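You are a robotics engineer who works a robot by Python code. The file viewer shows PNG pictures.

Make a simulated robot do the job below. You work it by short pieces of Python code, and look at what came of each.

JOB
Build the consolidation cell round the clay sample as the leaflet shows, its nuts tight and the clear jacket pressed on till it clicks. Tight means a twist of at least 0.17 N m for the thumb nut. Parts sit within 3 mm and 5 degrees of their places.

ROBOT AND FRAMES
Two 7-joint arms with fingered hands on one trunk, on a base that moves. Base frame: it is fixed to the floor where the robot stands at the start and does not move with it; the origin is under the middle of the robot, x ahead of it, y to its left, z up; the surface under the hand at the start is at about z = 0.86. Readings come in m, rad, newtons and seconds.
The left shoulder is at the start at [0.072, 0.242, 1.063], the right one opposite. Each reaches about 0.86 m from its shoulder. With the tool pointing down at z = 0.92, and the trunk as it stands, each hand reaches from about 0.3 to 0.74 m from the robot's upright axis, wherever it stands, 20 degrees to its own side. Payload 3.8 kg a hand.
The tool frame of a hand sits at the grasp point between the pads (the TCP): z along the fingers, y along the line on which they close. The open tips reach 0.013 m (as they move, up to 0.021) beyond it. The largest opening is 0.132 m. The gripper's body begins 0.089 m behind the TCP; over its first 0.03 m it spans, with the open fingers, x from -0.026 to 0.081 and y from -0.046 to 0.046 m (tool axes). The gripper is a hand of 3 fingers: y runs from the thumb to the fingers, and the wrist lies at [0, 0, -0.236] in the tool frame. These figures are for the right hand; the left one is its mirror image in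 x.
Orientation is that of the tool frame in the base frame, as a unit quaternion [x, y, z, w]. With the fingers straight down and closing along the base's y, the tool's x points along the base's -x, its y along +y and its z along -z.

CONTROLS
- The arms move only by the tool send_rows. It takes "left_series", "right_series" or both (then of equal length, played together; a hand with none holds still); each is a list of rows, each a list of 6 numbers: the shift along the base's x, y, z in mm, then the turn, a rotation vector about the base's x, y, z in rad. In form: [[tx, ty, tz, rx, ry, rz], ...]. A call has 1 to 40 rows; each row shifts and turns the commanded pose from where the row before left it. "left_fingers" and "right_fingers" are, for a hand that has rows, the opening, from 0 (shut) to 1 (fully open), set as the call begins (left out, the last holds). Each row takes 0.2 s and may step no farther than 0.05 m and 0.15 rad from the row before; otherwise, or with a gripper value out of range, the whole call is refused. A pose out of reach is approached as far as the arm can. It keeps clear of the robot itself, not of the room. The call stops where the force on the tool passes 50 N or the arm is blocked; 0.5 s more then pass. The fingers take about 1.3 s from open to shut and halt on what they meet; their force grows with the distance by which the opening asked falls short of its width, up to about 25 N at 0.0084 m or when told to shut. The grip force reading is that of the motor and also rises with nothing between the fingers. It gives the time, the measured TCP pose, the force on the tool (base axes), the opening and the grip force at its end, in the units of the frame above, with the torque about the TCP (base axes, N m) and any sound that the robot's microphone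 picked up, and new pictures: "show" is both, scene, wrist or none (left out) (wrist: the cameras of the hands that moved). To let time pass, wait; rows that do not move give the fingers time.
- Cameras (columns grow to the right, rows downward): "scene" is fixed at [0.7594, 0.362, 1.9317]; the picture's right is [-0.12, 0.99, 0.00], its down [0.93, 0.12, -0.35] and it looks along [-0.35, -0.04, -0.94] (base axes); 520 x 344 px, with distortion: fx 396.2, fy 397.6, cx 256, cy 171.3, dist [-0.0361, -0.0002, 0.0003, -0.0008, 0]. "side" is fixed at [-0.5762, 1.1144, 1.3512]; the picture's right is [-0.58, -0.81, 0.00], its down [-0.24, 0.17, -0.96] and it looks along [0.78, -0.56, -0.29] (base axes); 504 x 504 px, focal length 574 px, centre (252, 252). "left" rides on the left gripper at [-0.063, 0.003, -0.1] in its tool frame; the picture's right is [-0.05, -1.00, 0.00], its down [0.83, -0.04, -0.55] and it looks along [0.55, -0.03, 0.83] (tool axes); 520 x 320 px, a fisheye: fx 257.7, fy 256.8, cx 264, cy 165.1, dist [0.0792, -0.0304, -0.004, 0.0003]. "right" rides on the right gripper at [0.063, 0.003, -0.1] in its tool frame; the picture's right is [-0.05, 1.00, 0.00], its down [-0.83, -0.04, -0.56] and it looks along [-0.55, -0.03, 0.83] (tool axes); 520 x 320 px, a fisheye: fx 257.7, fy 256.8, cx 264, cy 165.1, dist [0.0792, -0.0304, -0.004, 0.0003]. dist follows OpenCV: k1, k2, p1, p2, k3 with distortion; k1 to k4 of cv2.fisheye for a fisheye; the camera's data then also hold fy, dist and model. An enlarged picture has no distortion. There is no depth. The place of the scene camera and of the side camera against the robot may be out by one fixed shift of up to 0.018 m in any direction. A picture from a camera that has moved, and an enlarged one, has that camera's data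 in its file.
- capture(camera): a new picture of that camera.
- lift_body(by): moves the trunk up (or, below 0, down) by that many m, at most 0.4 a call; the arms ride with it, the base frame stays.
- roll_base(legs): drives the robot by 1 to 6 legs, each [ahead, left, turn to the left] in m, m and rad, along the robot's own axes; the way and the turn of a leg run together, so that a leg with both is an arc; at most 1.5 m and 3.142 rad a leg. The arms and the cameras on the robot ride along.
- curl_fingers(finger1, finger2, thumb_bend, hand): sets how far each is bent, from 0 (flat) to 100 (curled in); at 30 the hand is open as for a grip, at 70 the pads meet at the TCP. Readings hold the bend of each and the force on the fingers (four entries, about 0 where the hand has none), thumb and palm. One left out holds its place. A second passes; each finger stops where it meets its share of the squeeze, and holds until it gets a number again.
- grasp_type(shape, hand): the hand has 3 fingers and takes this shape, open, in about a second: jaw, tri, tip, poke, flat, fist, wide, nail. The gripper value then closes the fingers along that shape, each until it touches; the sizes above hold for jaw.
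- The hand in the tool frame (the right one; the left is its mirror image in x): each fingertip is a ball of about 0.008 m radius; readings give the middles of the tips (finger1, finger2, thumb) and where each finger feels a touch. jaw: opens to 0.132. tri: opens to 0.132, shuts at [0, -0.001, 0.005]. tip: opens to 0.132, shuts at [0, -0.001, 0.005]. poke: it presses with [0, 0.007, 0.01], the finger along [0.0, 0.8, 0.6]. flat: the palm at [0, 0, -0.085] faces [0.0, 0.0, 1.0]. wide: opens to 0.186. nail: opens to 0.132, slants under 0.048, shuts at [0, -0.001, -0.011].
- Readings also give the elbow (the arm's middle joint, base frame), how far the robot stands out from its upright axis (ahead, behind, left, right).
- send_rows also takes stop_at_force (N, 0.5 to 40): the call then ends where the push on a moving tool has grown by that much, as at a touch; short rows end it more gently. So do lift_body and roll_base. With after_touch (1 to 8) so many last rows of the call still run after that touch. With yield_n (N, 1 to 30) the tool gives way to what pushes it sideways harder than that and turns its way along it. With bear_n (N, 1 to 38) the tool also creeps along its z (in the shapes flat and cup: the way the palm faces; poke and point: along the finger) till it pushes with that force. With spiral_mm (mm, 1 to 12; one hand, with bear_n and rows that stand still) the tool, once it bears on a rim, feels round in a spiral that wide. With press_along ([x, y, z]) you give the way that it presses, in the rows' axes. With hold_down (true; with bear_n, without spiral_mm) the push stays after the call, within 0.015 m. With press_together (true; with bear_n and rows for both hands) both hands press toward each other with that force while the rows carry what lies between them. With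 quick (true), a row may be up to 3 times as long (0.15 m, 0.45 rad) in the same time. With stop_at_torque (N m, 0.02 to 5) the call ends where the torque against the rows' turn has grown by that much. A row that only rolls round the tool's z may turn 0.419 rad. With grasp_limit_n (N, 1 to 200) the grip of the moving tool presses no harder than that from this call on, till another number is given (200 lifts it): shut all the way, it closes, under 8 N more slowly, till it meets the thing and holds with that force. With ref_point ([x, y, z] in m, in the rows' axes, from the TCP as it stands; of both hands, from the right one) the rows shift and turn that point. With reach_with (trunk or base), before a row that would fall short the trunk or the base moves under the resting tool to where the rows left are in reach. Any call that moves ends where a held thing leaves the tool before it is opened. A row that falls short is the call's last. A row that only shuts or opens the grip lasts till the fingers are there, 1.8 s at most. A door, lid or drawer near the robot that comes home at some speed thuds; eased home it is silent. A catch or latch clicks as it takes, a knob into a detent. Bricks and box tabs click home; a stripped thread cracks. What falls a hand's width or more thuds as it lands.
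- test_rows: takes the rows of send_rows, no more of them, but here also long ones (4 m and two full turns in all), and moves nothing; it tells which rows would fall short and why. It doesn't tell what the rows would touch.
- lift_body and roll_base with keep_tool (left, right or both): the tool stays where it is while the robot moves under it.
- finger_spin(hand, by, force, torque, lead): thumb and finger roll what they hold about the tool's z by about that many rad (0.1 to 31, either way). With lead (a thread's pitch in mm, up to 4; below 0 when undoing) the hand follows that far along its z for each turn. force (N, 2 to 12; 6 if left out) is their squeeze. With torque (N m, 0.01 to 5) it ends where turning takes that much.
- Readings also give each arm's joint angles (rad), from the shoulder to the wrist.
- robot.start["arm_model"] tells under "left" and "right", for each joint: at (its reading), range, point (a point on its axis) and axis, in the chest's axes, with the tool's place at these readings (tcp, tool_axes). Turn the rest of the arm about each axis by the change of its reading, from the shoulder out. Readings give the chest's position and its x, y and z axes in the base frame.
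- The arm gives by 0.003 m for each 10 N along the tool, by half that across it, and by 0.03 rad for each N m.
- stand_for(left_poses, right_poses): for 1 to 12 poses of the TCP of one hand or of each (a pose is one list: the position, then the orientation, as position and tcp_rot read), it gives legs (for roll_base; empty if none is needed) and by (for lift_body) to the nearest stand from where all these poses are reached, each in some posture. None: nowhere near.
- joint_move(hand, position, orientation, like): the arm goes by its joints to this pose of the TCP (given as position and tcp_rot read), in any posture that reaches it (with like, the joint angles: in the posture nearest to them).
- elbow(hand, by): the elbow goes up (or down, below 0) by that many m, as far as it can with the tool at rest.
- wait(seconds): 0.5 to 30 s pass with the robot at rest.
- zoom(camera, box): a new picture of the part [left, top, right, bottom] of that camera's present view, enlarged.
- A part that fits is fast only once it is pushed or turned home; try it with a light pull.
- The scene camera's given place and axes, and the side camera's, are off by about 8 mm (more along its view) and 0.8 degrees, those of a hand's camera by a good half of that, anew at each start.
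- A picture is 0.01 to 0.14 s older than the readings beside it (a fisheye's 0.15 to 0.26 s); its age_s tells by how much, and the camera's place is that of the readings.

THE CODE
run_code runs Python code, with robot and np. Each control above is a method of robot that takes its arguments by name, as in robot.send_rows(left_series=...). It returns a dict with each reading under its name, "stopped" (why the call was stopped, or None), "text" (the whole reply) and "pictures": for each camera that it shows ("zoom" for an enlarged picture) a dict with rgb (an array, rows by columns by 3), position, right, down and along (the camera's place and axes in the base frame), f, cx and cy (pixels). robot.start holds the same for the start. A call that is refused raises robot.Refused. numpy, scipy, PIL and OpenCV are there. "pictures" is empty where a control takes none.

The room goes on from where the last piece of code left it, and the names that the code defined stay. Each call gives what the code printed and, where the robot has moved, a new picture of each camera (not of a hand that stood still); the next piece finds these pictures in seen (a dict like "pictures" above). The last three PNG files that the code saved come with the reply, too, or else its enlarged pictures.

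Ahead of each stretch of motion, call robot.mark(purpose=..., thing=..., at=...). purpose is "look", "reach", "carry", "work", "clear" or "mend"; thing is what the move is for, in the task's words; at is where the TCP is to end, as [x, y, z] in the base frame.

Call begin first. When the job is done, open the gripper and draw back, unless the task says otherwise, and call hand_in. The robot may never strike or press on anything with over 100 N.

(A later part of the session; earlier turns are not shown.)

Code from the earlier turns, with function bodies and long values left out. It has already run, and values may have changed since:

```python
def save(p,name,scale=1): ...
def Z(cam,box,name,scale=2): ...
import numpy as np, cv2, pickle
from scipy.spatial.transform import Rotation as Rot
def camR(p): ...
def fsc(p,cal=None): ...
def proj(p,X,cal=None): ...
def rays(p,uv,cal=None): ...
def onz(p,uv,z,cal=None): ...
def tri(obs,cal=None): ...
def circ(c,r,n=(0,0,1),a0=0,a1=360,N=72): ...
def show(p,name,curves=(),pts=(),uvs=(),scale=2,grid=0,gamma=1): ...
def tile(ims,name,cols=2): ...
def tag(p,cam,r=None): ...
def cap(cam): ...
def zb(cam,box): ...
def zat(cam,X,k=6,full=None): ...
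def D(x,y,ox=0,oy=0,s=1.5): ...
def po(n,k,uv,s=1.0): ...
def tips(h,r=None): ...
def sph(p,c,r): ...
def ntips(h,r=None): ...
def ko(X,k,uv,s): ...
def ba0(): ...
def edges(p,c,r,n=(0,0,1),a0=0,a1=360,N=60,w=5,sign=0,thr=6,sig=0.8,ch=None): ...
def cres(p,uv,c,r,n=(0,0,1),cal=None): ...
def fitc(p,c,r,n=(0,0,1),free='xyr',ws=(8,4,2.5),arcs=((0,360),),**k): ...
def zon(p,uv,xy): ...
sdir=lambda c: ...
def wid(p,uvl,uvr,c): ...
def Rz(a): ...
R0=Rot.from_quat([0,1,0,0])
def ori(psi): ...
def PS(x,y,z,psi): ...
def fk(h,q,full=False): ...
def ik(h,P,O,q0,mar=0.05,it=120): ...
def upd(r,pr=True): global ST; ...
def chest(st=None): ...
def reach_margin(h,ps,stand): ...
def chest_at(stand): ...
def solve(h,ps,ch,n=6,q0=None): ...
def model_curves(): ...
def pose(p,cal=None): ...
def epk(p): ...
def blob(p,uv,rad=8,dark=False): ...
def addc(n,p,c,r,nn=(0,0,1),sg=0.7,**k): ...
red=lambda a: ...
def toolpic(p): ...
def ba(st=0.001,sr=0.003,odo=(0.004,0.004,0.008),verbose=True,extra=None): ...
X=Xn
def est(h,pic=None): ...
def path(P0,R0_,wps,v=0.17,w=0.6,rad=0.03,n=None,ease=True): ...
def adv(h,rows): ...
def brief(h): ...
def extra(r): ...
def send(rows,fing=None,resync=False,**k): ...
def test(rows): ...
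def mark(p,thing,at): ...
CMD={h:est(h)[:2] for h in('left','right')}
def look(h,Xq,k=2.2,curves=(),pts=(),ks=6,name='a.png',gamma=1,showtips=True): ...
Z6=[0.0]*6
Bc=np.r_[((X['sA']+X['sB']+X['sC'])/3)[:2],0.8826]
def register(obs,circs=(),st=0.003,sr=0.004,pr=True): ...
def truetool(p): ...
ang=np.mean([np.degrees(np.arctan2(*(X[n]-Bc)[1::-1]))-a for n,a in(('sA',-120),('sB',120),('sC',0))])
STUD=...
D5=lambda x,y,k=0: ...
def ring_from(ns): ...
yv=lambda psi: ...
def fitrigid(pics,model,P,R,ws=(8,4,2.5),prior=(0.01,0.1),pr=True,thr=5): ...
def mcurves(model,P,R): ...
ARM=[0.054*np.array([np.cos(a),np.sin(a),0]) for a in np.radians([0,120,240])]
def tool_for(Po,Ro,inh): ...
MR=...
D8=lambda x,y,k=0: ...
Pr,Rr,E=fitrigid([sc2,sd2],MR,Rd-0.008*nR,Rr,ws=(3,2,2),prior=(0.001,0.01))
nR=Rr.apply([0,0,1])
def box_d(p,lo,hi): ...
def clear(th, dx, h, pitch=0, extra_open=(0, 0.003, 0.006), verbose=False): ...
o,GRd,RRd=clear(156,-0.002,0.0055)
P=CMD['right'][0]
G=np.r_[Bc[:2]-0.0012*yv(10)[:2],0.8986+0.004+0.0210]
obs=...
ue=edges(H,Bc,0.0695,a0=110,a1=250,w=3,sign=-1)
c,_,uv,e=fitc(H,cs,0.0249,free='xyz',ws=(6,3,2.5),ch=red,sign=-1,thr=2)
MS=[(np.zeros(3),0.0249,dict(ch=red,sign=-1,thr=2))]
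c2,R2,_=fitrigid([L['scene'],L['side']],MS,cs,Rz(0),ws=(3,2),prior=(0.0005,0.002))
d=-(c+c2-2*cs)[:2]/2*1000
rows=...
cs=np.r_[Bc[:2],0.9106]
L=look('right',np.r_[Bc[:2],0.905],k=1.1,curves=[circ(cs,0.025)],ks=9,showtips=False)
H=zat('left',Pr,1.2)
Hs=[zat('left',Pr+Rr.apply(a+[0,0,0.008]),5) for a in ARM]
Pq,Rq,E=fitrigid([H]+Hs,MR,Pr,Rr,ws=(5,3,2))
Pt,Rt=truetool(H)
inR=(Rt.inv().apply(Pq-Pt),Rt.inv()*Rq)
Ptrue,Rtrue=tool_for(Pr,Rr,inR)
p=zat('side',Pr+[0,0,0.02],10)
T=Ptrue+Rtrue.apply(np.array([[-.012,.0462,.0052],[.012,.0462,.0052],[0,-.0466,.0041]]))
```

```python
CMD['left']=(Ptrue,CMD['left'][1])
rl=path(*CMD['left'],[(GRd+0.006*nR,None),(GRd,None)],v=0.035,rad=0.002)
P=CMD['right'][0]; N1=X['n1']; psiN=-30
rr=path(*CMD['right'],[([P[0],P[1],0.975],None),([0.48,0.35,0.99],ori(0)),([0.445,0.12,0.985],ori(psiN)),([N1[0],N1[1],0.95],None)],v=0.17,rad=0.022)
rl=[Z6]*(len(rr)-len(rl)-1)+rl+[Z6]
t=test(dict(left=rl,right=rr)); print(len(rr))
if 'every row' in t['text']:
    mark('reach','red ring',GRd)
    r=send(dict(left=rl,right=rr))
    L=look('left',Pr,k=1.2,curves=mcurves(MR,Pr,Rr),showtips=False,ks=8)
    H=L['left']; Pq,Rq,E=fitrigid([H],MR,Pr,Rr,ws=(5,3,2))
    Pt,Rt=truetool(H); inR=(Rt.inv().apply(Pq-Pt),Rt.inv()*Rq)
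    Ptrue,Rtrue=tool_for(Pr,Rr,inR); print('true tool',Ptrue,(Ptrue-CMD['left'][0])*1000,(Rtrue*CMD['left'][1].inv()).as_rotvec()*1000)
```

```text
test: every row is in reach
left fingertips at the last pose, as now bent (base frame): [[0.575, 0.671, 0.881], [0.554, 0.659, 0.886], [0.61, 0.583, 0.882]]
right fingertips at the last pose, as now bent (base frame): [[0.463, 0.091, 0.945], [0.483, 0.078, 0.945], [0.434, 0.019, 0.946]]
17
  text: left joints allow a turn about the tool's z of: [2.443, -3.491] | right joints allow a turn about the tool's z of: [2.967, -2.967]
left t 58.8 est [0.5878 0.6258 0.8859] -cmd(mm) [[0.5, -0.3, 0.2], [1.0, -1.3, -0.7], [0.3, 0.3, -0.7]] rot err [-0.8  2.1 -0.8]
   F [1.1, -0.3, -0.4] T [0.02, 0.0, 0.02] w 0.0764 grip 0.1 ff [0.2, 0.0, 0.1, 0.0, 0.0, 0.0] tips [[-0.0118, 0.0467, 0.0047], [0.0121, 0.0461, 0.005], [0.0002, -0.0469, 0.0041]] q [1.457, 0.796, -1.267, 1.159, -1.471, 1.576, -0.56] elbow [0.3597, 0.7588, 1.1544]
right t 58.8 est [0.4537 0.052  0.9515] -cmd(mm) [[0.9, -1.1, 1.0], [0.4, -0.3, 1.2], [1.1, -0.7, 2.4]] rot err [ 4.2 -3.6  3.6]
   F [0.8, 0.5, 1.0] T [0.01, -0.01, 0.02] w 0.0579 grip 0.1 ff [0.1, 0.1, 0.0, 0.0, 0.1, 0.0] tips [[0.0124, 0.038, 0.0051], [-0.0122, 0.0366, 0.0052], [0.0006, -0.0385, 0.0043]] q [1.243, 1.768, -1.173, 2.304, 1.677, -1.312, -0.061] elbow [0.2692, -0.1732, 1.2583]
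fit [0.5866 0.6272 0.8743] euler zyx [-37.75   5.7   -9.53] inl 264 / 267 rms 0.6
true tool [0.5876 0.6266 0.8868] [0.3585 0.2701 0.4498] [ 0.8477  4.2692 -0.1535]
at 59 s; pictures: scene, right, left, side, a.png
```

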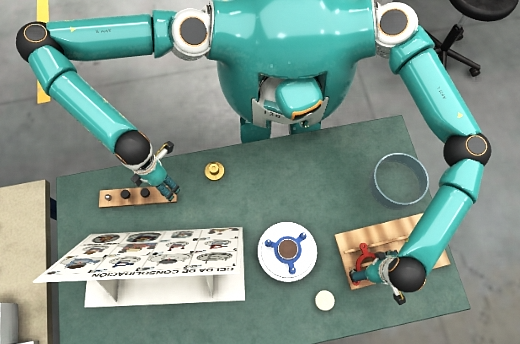

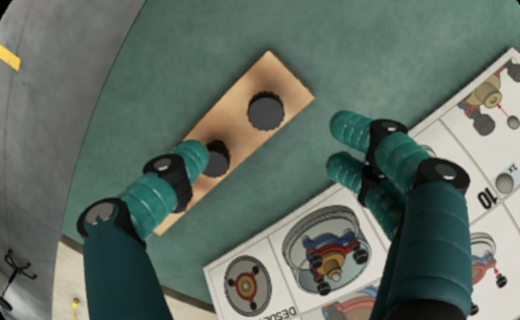

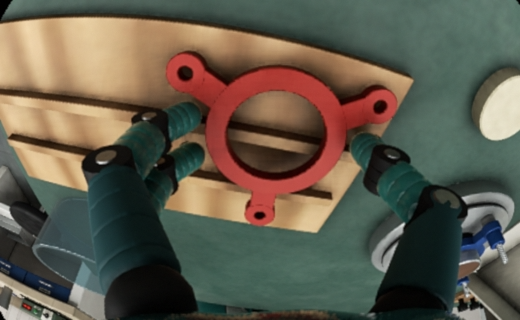

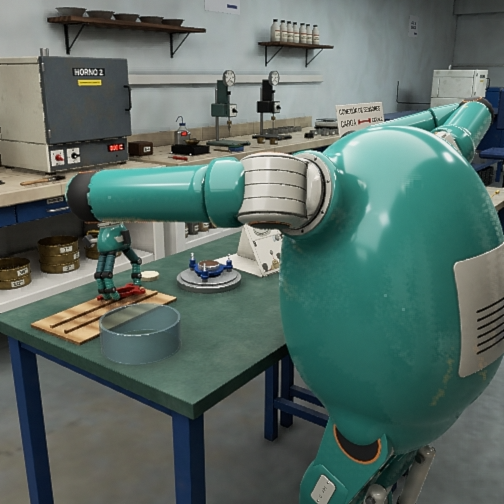

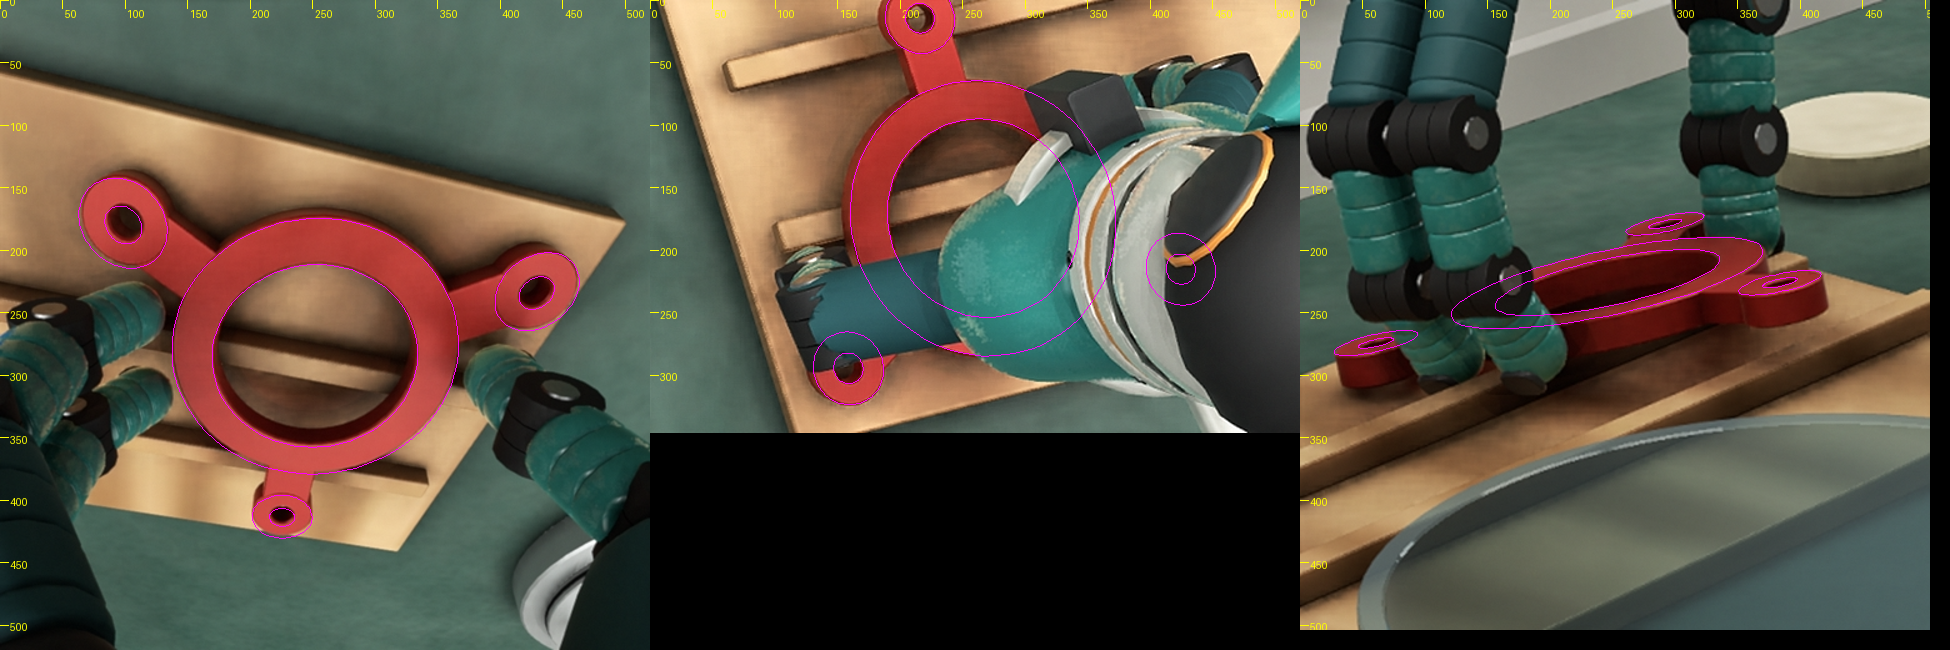

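```python
mark('reach','red ring',GRd)
r=send(dict(left=[Z6,Z6,Z6]),dict(left=0.0),grasp_limit_n=7)
L=look('left',Pr,k=1.2,curves=mcurves(MR,Pr,Rr),showtips=False,ks=8)
H=L['left']; Pq,Rq,E=fitrigid([H],MR,Pr,Rr,ws=(6,3,2))
```

```text
text: left_mean force: [0.12, 0.17, -0.04] | left_touch: [[-0.0095, 0.036, 0.0046], [0.0091, 0.0355, 0.0047], [-0.0005, -0.0348, 0.004]] | right_mean force: [0.04, -0.15, 0.16] | left joints allow a turn about the tool's z of: [2.443, -3.491]
left t 60.2 est [0.5877 0.6259 0.8859] -cmd(mm) [[0.4, -0.3, 0.2], [0.9, -1.2, -0.7], [0.2, 0.2, -0.7]] rot err [-0.9  2.2 -0.7]
   F [0.3, 0.4, -0.5] T [0.0, 0.0, 0.0] w 0.0648 grip 6.9 ff [3.5, 3.1, 0.0, 0.1, 6.6, 0.1] tips [[-0.0119, 0.0416, 0.005], [0.0121, 0.0402, 0.0046], [-0.0003, -0.0411, 0.0041]] q [1.457, 0.796, -1.267, 1.159, -1.471, 1.576, -0.56] elbow [0.3597, 0.7588, 1.1544]
fit [0.5865 0.6272 0.8753] euler zyx [-37.91   5.73  -9.49] inl 265 / 267 rms 0.6
at 60 s; pictures: scene, left, side, a.png
```

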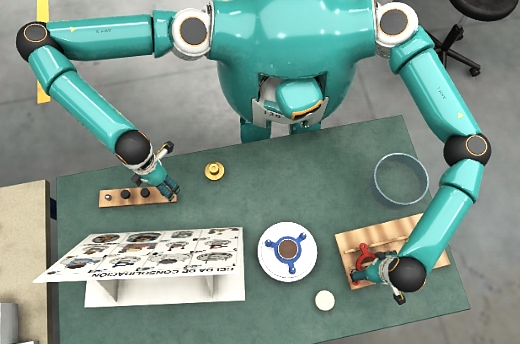

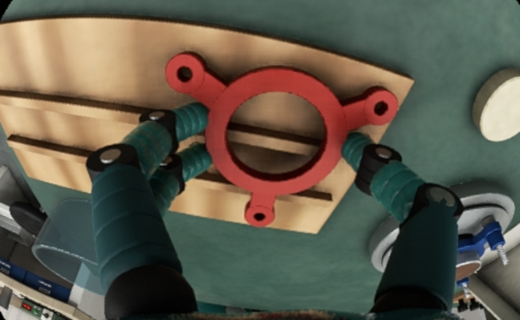

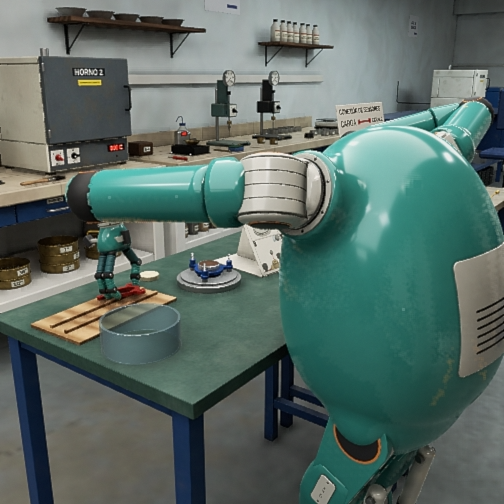

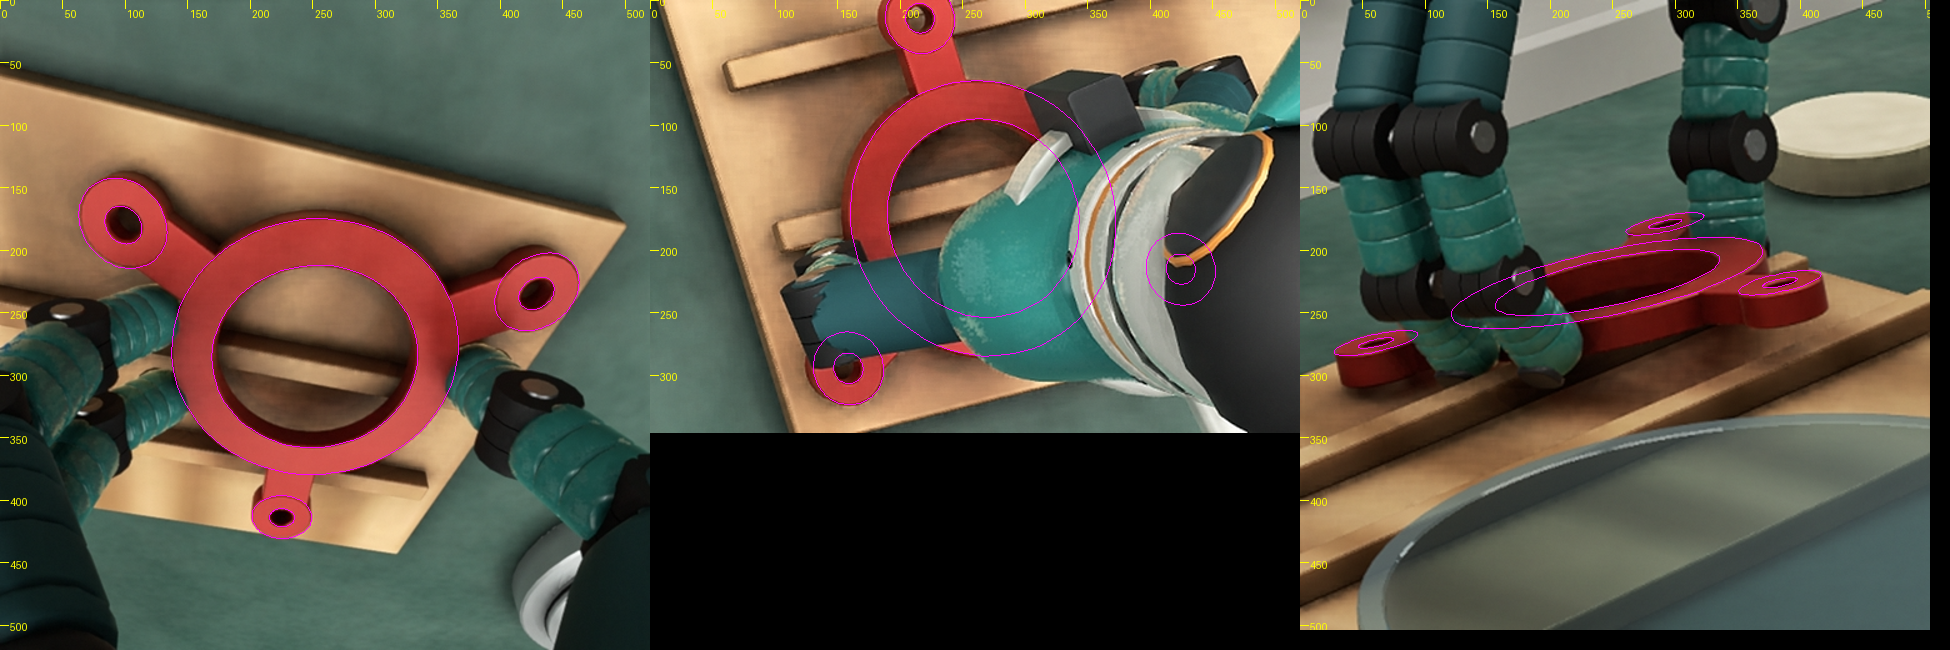

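```python
Pt,Rt=truetool(H); inR=(Rt.inv().apply(Pq-Pt),Rt.inv()*Rq); print(inR[0],(R0*inR[1]).as_euler('ZYX',degrees=True))
G,GR=tool_for(np.r_[Bc[:2],0.9330],Rz(ang-120),inR); print(G,(GR*R0.inv()).as_euler('ZYX',degrees=True))
P=CMD['left'][0]
rl=path(*CMD['left'],[(P+0.02*nR,None),([P[0]+0.003,P[1]-0.02,0.97],Rot.from_rotvec(0.25*(GR*CMD['left'][1].inv()).as_rotvec())*CMD['left'][1]),([G[0],G[1],0.975],GR),(G,None)],v=0.12,rad=0.018,w=0.6)+[Z6,Z6]
t=test(dict(left=rl))
if 'every row' in t['text']:
    mark('carry','red ring',G)
    r=send(dict(left=rl),grasp_limit_n=10)
    L=look('left',np.r_[Bc[:2],0.935],k=1.0,showtips=False,ks=7,curves=mcurves(MR,np.r_[Bc[:2],0.9330],Rz(ang)))
```

```text
[-0.0016  0.0008  0.0102] [-66.174   -0.1654   0.1804]
[0.5709 0.4087 0.9432] [-35.8355   0.2318   0.0784]
test: every row is in reach
left fingertips at the last pose, as now bent (base frame): [[0.605, 0.433, 0.938], [0.586, 0.447, 0.939], [0.548, 0.374, 0.939]]
  text: left_mean force: [0.24, -0.04, -1.16] | left_touch: [[-0.0101, 0.0361, 0.0053], [0.0097, 0.0343, 0.0052], [-0.0001, -0.0349, 0.0043]] | right_mean force: [0.19, 0.12, 0.08] | left joints allow a turn about the tool's z of: [1.745, -4.189]
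left t 63.9 est [0.5723 0.4071 0.9445] -cmd(mm) [[1.3, -2.8, 1.3], [1.9, -1.4, 1.8], [0.9, -0.7, 0.8]] rot err [ 2.   1.4 -3.2]
   F [-0.1, 0.5, -0.7] T [0.0, -0.03, -0.02] w 0.0647 grip 9.3 ff [4.8, 4.4, 0.0, 0.1, 9.1, 0.0] tips [[-0.0119, 0.0416, 0.005], [0.0118, 0.0393, 0.0051], [-0.0003, -0.0411, 0.0041]] q [1.655, 0.482, -1.265, 1.365, -1.597, 1.569, -1.124] elbow [0.4027, 0.6527, 1.1834]
at 64 s; pictures: scene, left, side, a.png
```

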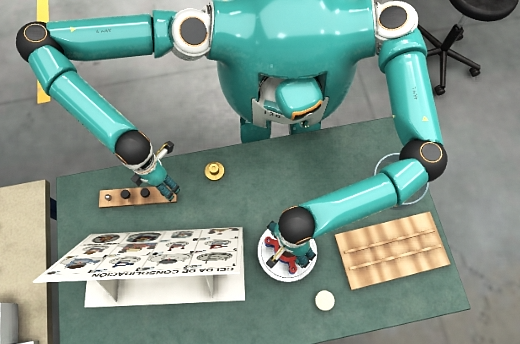

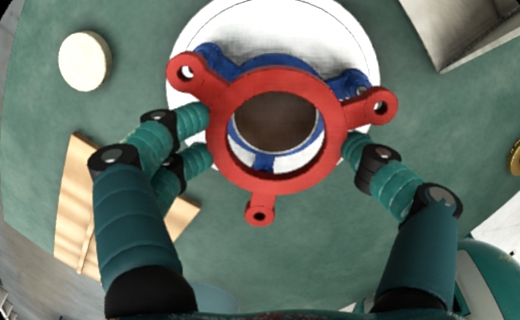

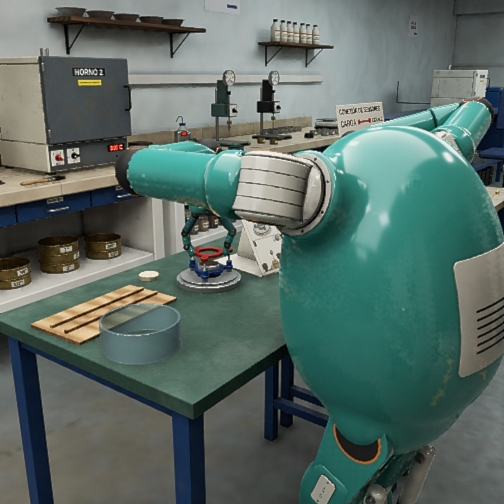

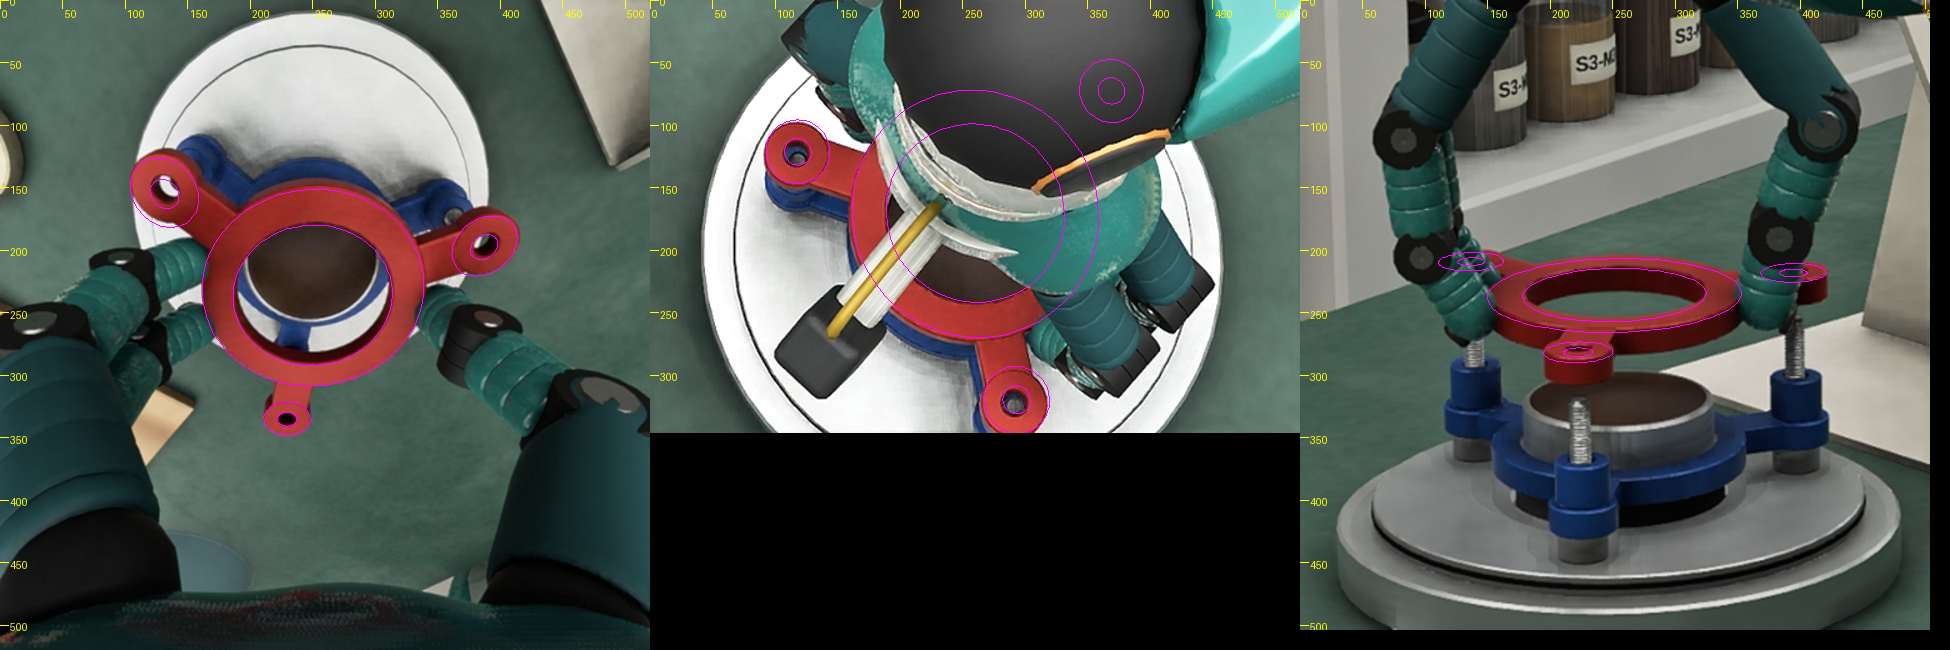

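```python
Pf,Rf,E2=fitrigid([L['scene'],L['side']],MR,np.r_[Bc[:2],0.9338],Rz(ang),ws=(4,2.5,2),prior=(0.0005,0.003))
off=[]
for a,n in zip(ARM,('sC','sB','sA')): off.append(((Pf+Rf.apply(a))-np.r_[STUD[n],0.9276])*1000); print(n,off[-1])
tile([show(L[c],None,curves=mcurves(MR,Pf,Rf),scale=1.8,pts=[np.r_[STUD[n],0.9276] for n in STUD],gamma=0.8) for c in('scene','side')],'b.png',2)
d=(np.r_[Bc[:2],Pf[2]]-Pf)*1000; dr=(Rz(ang)*Rf.inv()).as_rotvec(); print(d,dr)
assert np.abs(d).max()<2 and np.abs(dr).max()<0.02
CMD['left']=(CMD['left'][0]+(Pf-np.r_[Bc[:2],0.9330]),CMD['left'][1])
dz=(Pf[2]-0.9106)*1000+0.5
rows=[[float(d[0]),float(d[1]),-1.0]+[float(v) for v in dr*[0.7,0.7,1]],[0,0,-2,0,0,0],[0,0,-3,0,0,0]]+[[0,0,-(dz-9)/4,0,0,0]]*4+[[0,0,-2,0,0,0],[0,0,-1,0,0,0],Z6]
mark('carry','red ring',adv('left',rows)[0])
r=send(dict(left=rows),stop_at_force=4)
L=look('left',np.r_[Bc[:2],0.915],k=1.0,showtips=False,ks=7,curves=mcurves(MR,np.r_[Bc[:2],0.9106],Rz(ang)))
```

```text
fit [0.5735 0.4078 0.9337] euler zyx [17.82 -0.06  0.02] inl 308 / 336 rms 0.74
sC [ 1.005  -0.8318  6.1398]
sB [ 1.0647 -0.5534  6.0759]
sA [ 0.7939 -0.6409  6.0361]
[-0.9545  0.6753  0.    ] [-0.0007  0.0009  0.003 ]
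  text: left_touch: [[-0.0106, 0.0357, 0.005], [0.0083, 0.0345, 0.0054], [0.0008, -0.0355, 0.0037]] | left joints allow a turn about the tool's z of: [1.745, -4.189]
left t 66.1 est [0.571  0.4086 0.9205] -cmd(mm) [[0.6, -0.0, -0.2], [0.7, -0.4, 0.2], [-0.9, 0.0, 0.4]] rot err [2.2 1.8 1.9]
   F [0.1, 0.2, 1.3] T [0.0, 0.0, -0.01] w 0.0647 grip 10.3 ff [4.8, 4.4, 0.0, 0.0, 9.1, 0.1] tips [[-0.0119, 0.0416, 0.005], [0.0118, 0.0393, 0.0051], [-0.0003, -0.0411, 0.0041]] q [1.62, 0.473, -1.288, 1.365, -1.625, 1.534, -1.117] elbow [0.4029, 0.6554, 1.1719]
at 66 s; pictures: scene, left, side, b.png, a.png
```

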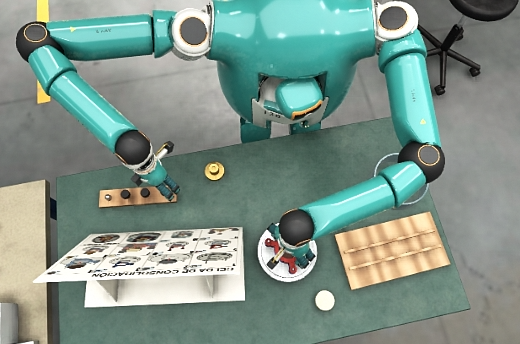

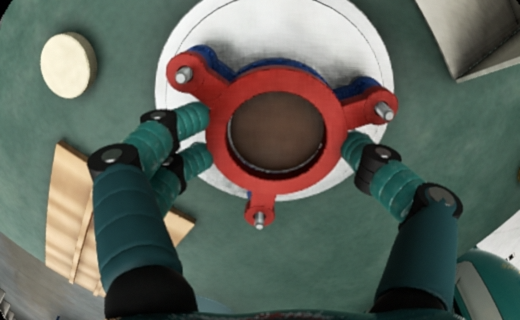

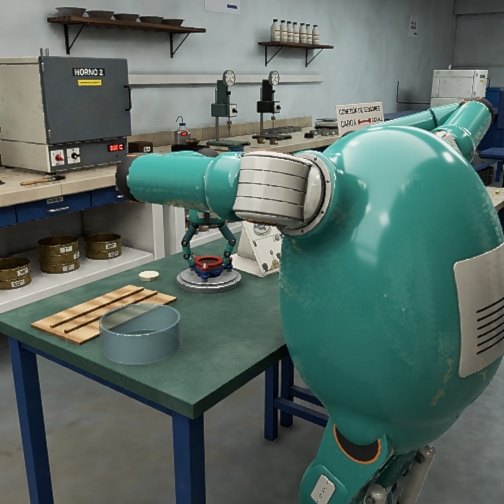

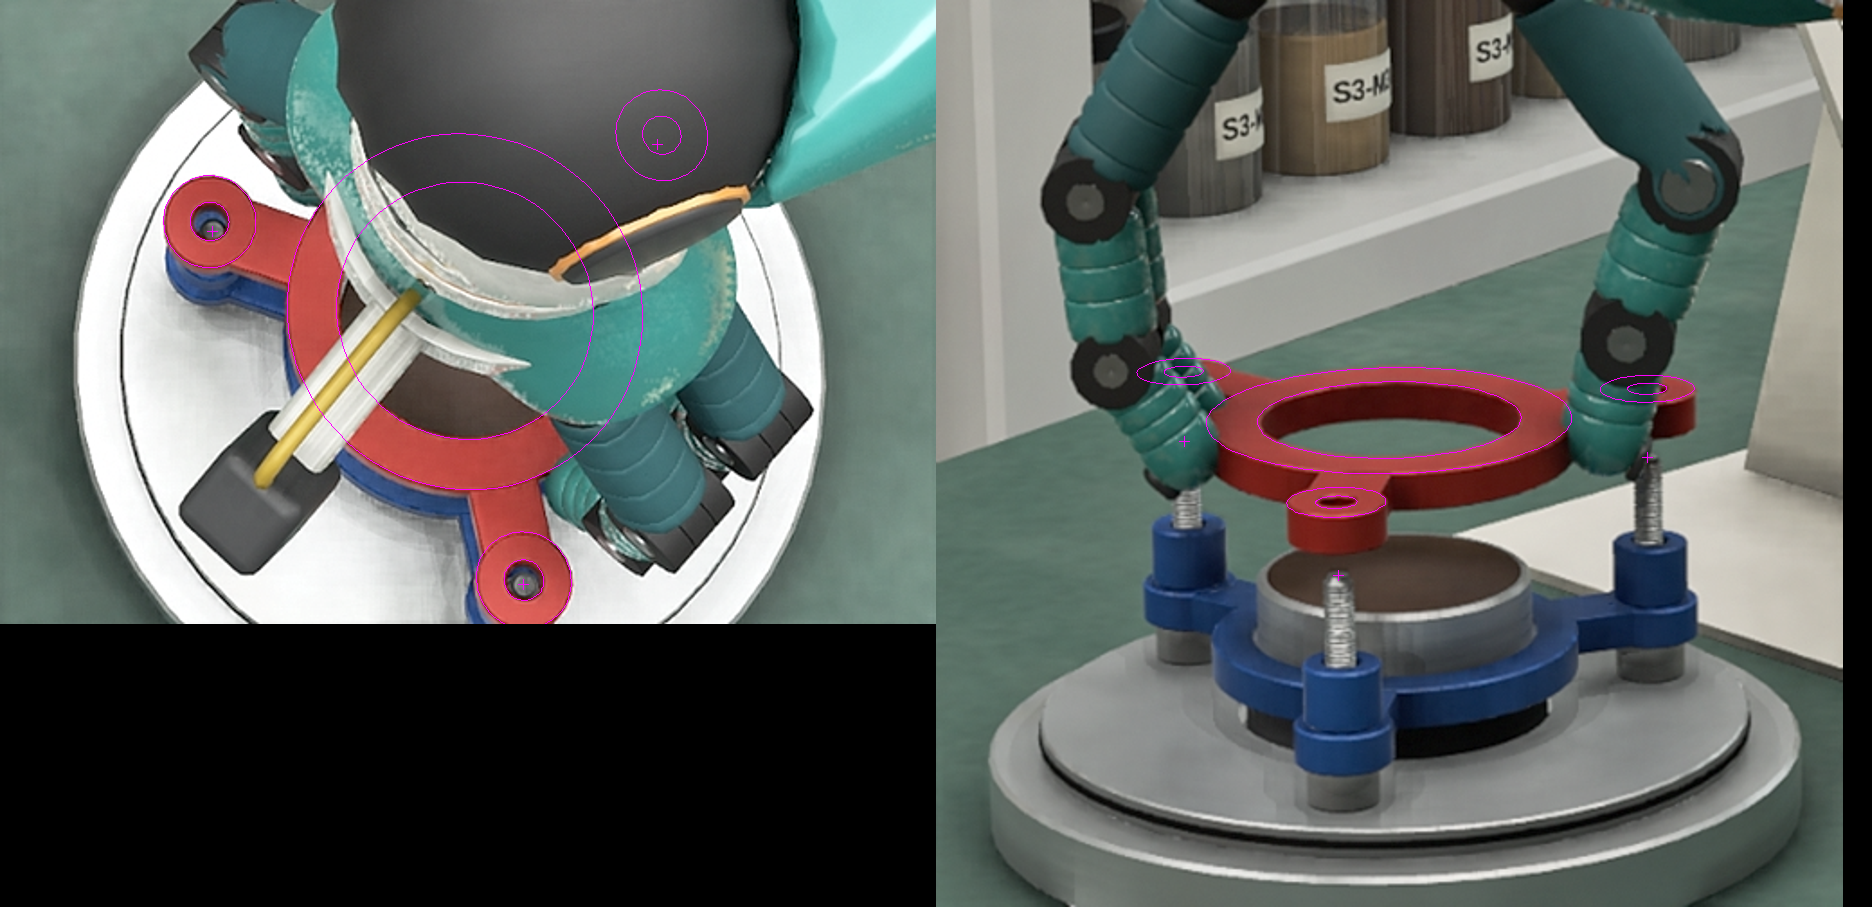

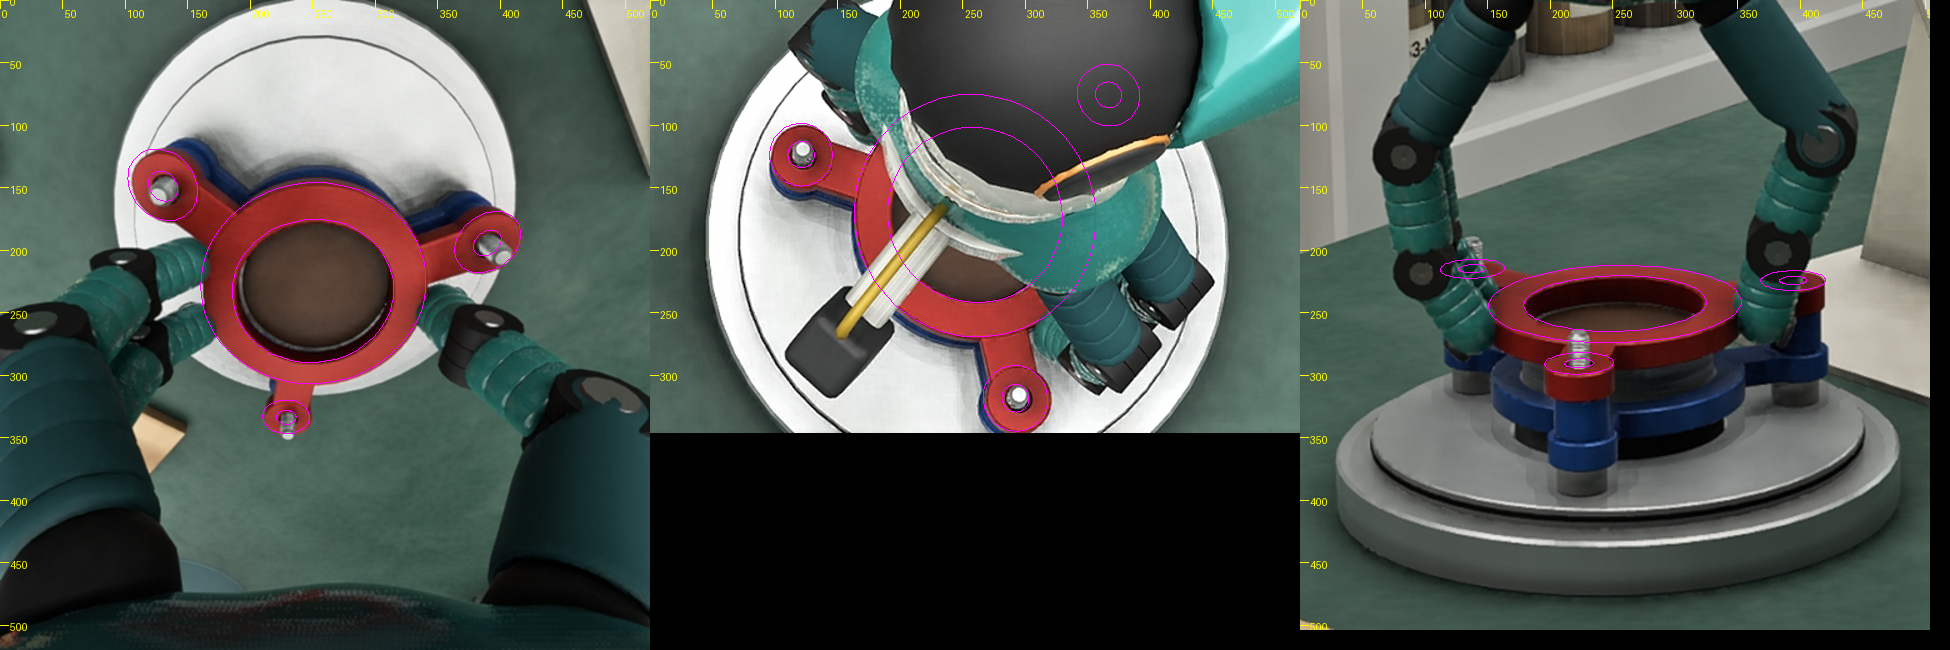

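```python
mark('clear','red ring',[0.60,0.66,0.99])
r=send(dict(left=[Z6]),dict(left=0.56))
P=CMD['left'][0]
rl=path(*CMD['left'],[([P[0],P[1],0.975],None),([0.60,0.66,0.99],ori(-42))],v=0.16,rad=0.02)
r=send(dict(left=rl))
mark('reach','thumb nut',CMD['right'][0])
r=upd(robot.grasp_type(shape='tip',hand='right'),False); extra(r); brief('right')
L=look('right',N1,k=1.0,pts=[X['n1'],X['n2'],X['n3']],ks=4)
```

```text
text: left_mean force: [0.19, 0.13, 0.33] | right_mean force: [0.0, -0.07, 0.06] | left joints allow a turn about the tool's z of: [1.745, -4.189]
left t 67.1 est [0.5709 0.4089 0.9204] -cmd(mm) [[0.5, 0.1, -0.3], [0.6, 0.1, 0.1], [-0.9, 0.2, 0.4]] rot err [2.4 1.9 1.9]
   F [0.5, -0.6, -0.3] T [-0.01, 0.01, 0.01] w 0.0738 grip 0.1 ff [0.0, 0.0, 0.0, 0.0, 0.0, 0.0] tips [[-0.012, 0.0449, 0.0042], [0.0124, 0.0451, 0.0048], [-0.0003, -0.0459, 0.0045]] q [1.62, 0.473, -1.288, 1.365, -1.625, 1.536, -1.117] elbow [0.4029, 0.6554, 1.1719]
  text: left joints allow a turn about the tool's z of: [1.222, -4.712]
left t 70.0 est [0.5999 0.6587 0.9902] -cmd(mm) [[0.2, -2.0, 0.1], [0.2, -0.9, 0.4], [-0.9, -1.0, 0.1]] rot err [-1.4  3.6  0.4]
   F [0.5, -0.7, -0.3] T [0.01, -0.01, -0.04] w 0.0739 grip 0.2 ff [0.0, 0.0, 0.1, 0.0, 0.0, 0.1] tips [[-0.012, 0.0449, 0.0042], [0.0124, 0.0451, 0.0048], [-0.0003, -0.0459, 0.0045]] q [1.562, 0.977, -1.183, 1.363, -1.527, 1.628, -1.724] elbow [0.3351, 0.7995, 1.2069]
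right t 70.9 est [0.4535 0.0519 0.9516] -cmd(mm) [[0.6, -1.0, 1.1], [0.4, -0.9, 1.2], [0.8, -0.6, 2.4]] rot err [ 2.6 -3.4  3.6]
   F [0.3, 0.2, 0.8] T [0.02, -0.02, 0.01] w 0.1261 grip 0.1 ff [0.0, 0.0, 0.0, 0.0, 0.0, 0.0] tips [[0.0117, 0.0731, 0.0061], [-0.0115, 0.0716, 0.0071], [0.0002, -0.0741, 0.0037]] q [1.243, 1.768, -1.173, 2.304, 1.676, -1.314, -0.059] elbow [0.2692, -0.1732, 1.2583]
at 71 s; pictures: scene, right, left, side, a.png
```

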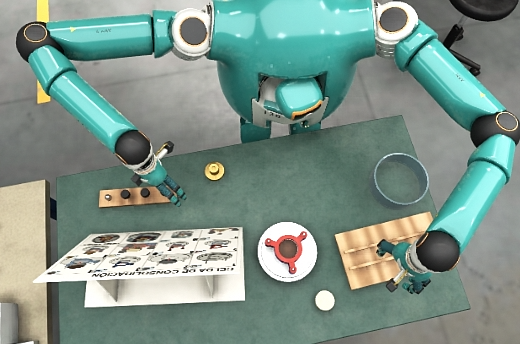

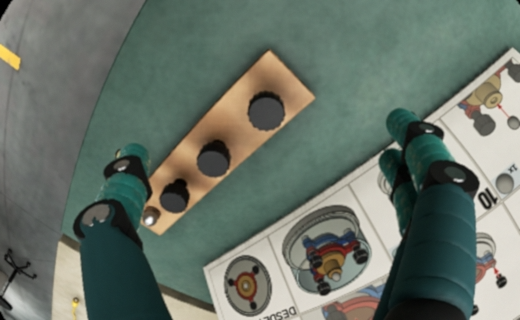

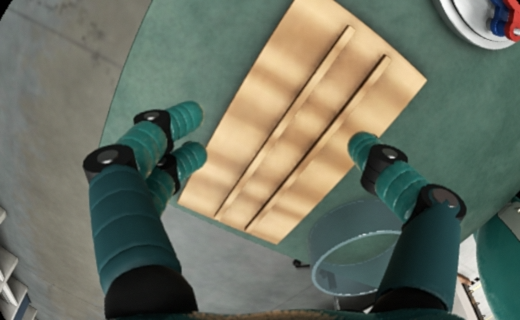

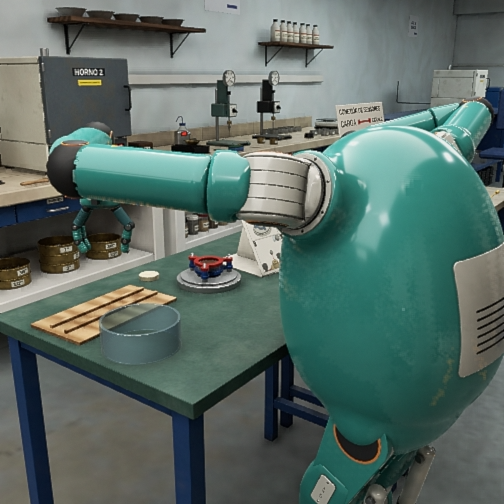

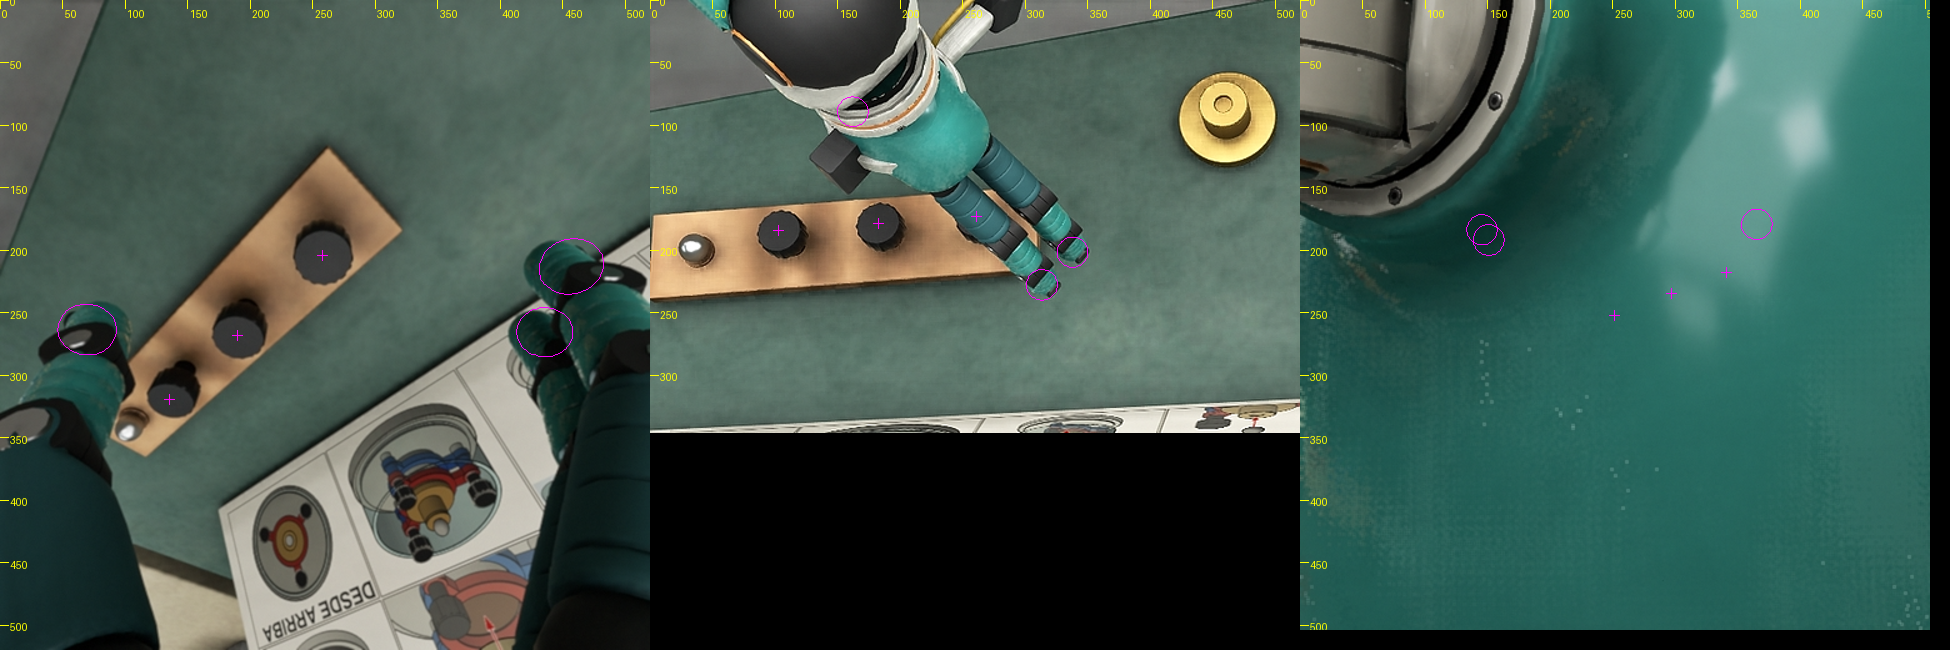

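```python
def nutfit(p,c,free='xy',ws=(14,6,3),**k):
    return fitc(p,c,0.0121,free=free,ws=ws,thr=2,**k)
ims=[];obs=[]
for n in('n1','n2','n3'):
    p=zat('right',X[n],5); c,_,uv,e=nutfit(p,X[n],ws=(12,8,5)); ims.append(show(p,None,uvs=[uv],curves=[circ(c,0.0121)],scale=1.2,gamma=0.6,grid=50)); obs.append((p,X[n],proj(p,c)[0],3)); print(n,(c-X[n])*1000,len(uv),e)
tile(ims,'a.png',3)
```

```text
n1 [ 0.9908 -0.1907  0.    ] 18 0.9261476965784595
n2 [ 1.4036 -0.331   0.    ] 28 0.8276355951691555
n3 [ 1.2216 -0.0404  0.    ] 31 0.6310775211278674
at 71 s; pictures: a.png
```

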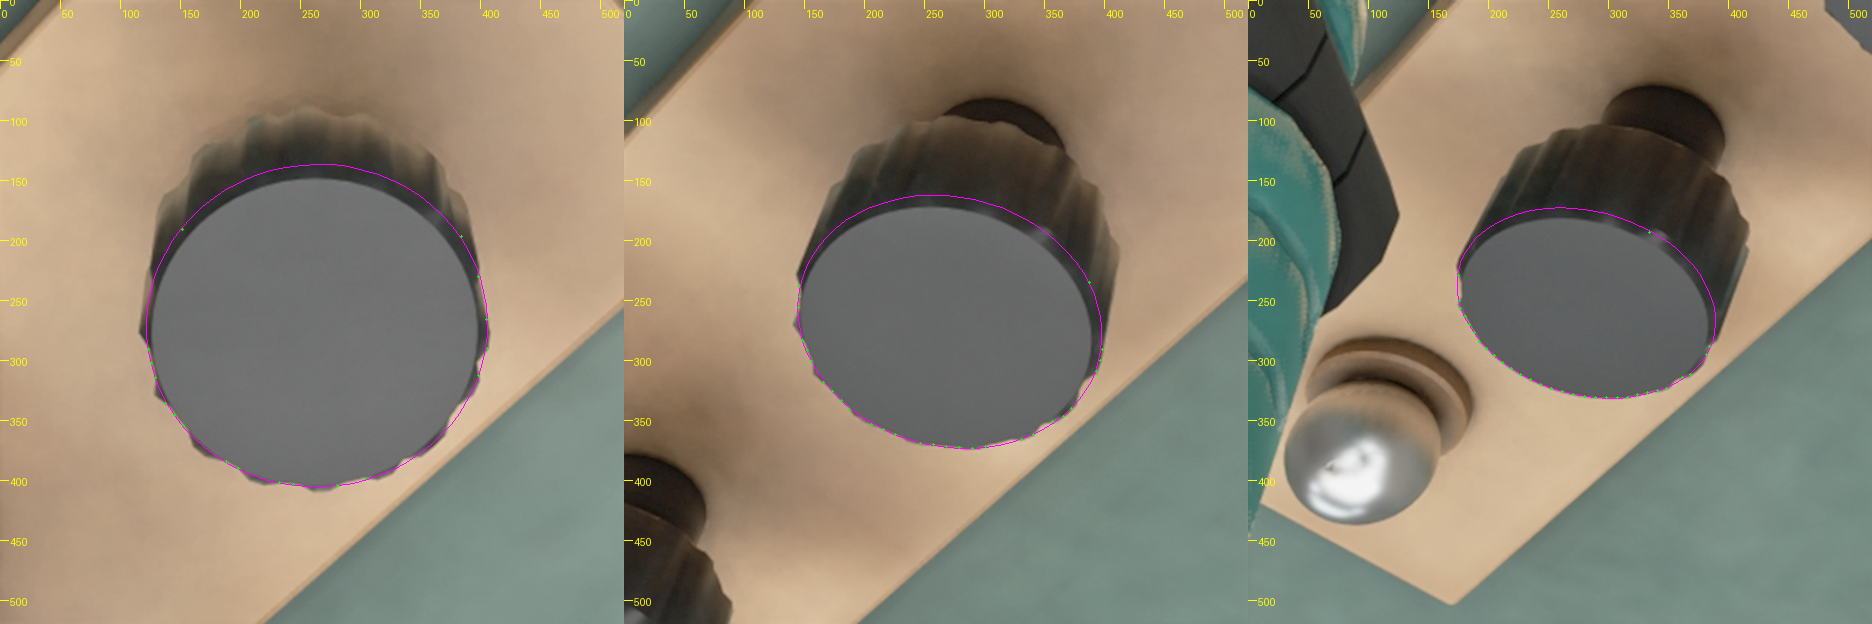

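```python
def nuttop(p,c,free='xy',ws=(14,6,3),r=0.0115,n=(0,0,1)):
    t,_=pose(p); a=np.degrees(np.arctan2(t[1]-c[1],t[0]-c[0]))
    return fitc(p,c,r,n=n,free=free,ws=ws,thr=1.5,sign=-1,arcs=((a-115,a+115),),ch=lambda a:a[...,2])
ims=[];obs=[]
for n in('n1','n2','n3'):
    p=zat('right',X[n],5); c,rr_,uv,e=nuttop(p,X[n]+[0.0013,-0.0004,0],free='xyr',ws=(8,5,3)); ims.append(show(p,None,uvs=[uv],curves=[circ(c,rr_)],scale=1.2,gamma=0.6,grid=50)); obs.append((p,X[n],proj(p,c)[0],3)); print(n,(c-X[n])*1000,rr_,len(uv),e)
tile(ims,'b.png',3)
register(obs,st=0.0015,sr=0.003); Pt,Rt=truetool(p); print('tool',Pt,(Pt-CMD['right'][0])*1000,(Rt*CMD['right'][1].inv()).as_rotvec()*1000)
assert np.abs(Pt-CMD['right'][0]).max()<0.003
CMD['right']=(Pt,CMD['right'][1])
GN=np.r_[(N1-0.0021*yv(psiN))[:2],0.8972]
mark('reach','thumb nut',GN)
r=send(dict(right=path(*CMD['right'],[(GN+[0,0,0.025],None),(GN,None)],v=0.05,rad=0.005)+[Z6]),dict(right=0.26))
L=look('right',N1,k=2.0,curves=[circ(N1,0.0115)],ks=8,gamma=0.7)
```

```text
n1 [ 1.2274 -0.5885  0.    ] 0.011557255647916853 46 0.29768151061806547
n2 [ 1.5493 -0.8946  0.    ] 0.011531034392604193 45 0.36098395153460366
n3 [ 1.5389 -0.6535  0.    ] 0.011530788857928017 40 0.25199683091795044
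registered [-1.1  0.6 -0.3  0.3  0.7 -1.2] res [ 0.1  0.3  0.2 -0.6 -0.4  0.2] rms 0.37
tool [0.4525 0.0526 0.9521] [-0.3655 -0.085   2.1086] [ 2.6676 -1.1655  4.4841]
  text: right joints allow a turn about the tool's z of: [2.967, -2.967]
right t 73.1 est [0.4529 0.0502 0.8952] -cmd(mm) [[1.1, -1.0, -1.7], [0.8, -0.6, -1.9], [1.3, -0.5, -2.3]] rot err [ 3.1 -4.5  3.9]
   F [-0.2, 0.8, -0.1] T [0.0, -0.01, 0.01] w 0.0335 grip 0.0 ff [0.0, 0.1, 0.1, 0.0, 0.0, 0.0] tips [[0.0116, 0.0215, 0.0044], [-0.0121, 0.0217, 0.0044], [-0.0001, -0.0248, 0.0034]] q [1.133, 1.702, -1.234, 2.286, 1.524, -1.21, -0.023] elbow [0.2824, -0.1739, 1.238]
at 73 s; pictures: scene, right, side, b.png, a.png
```

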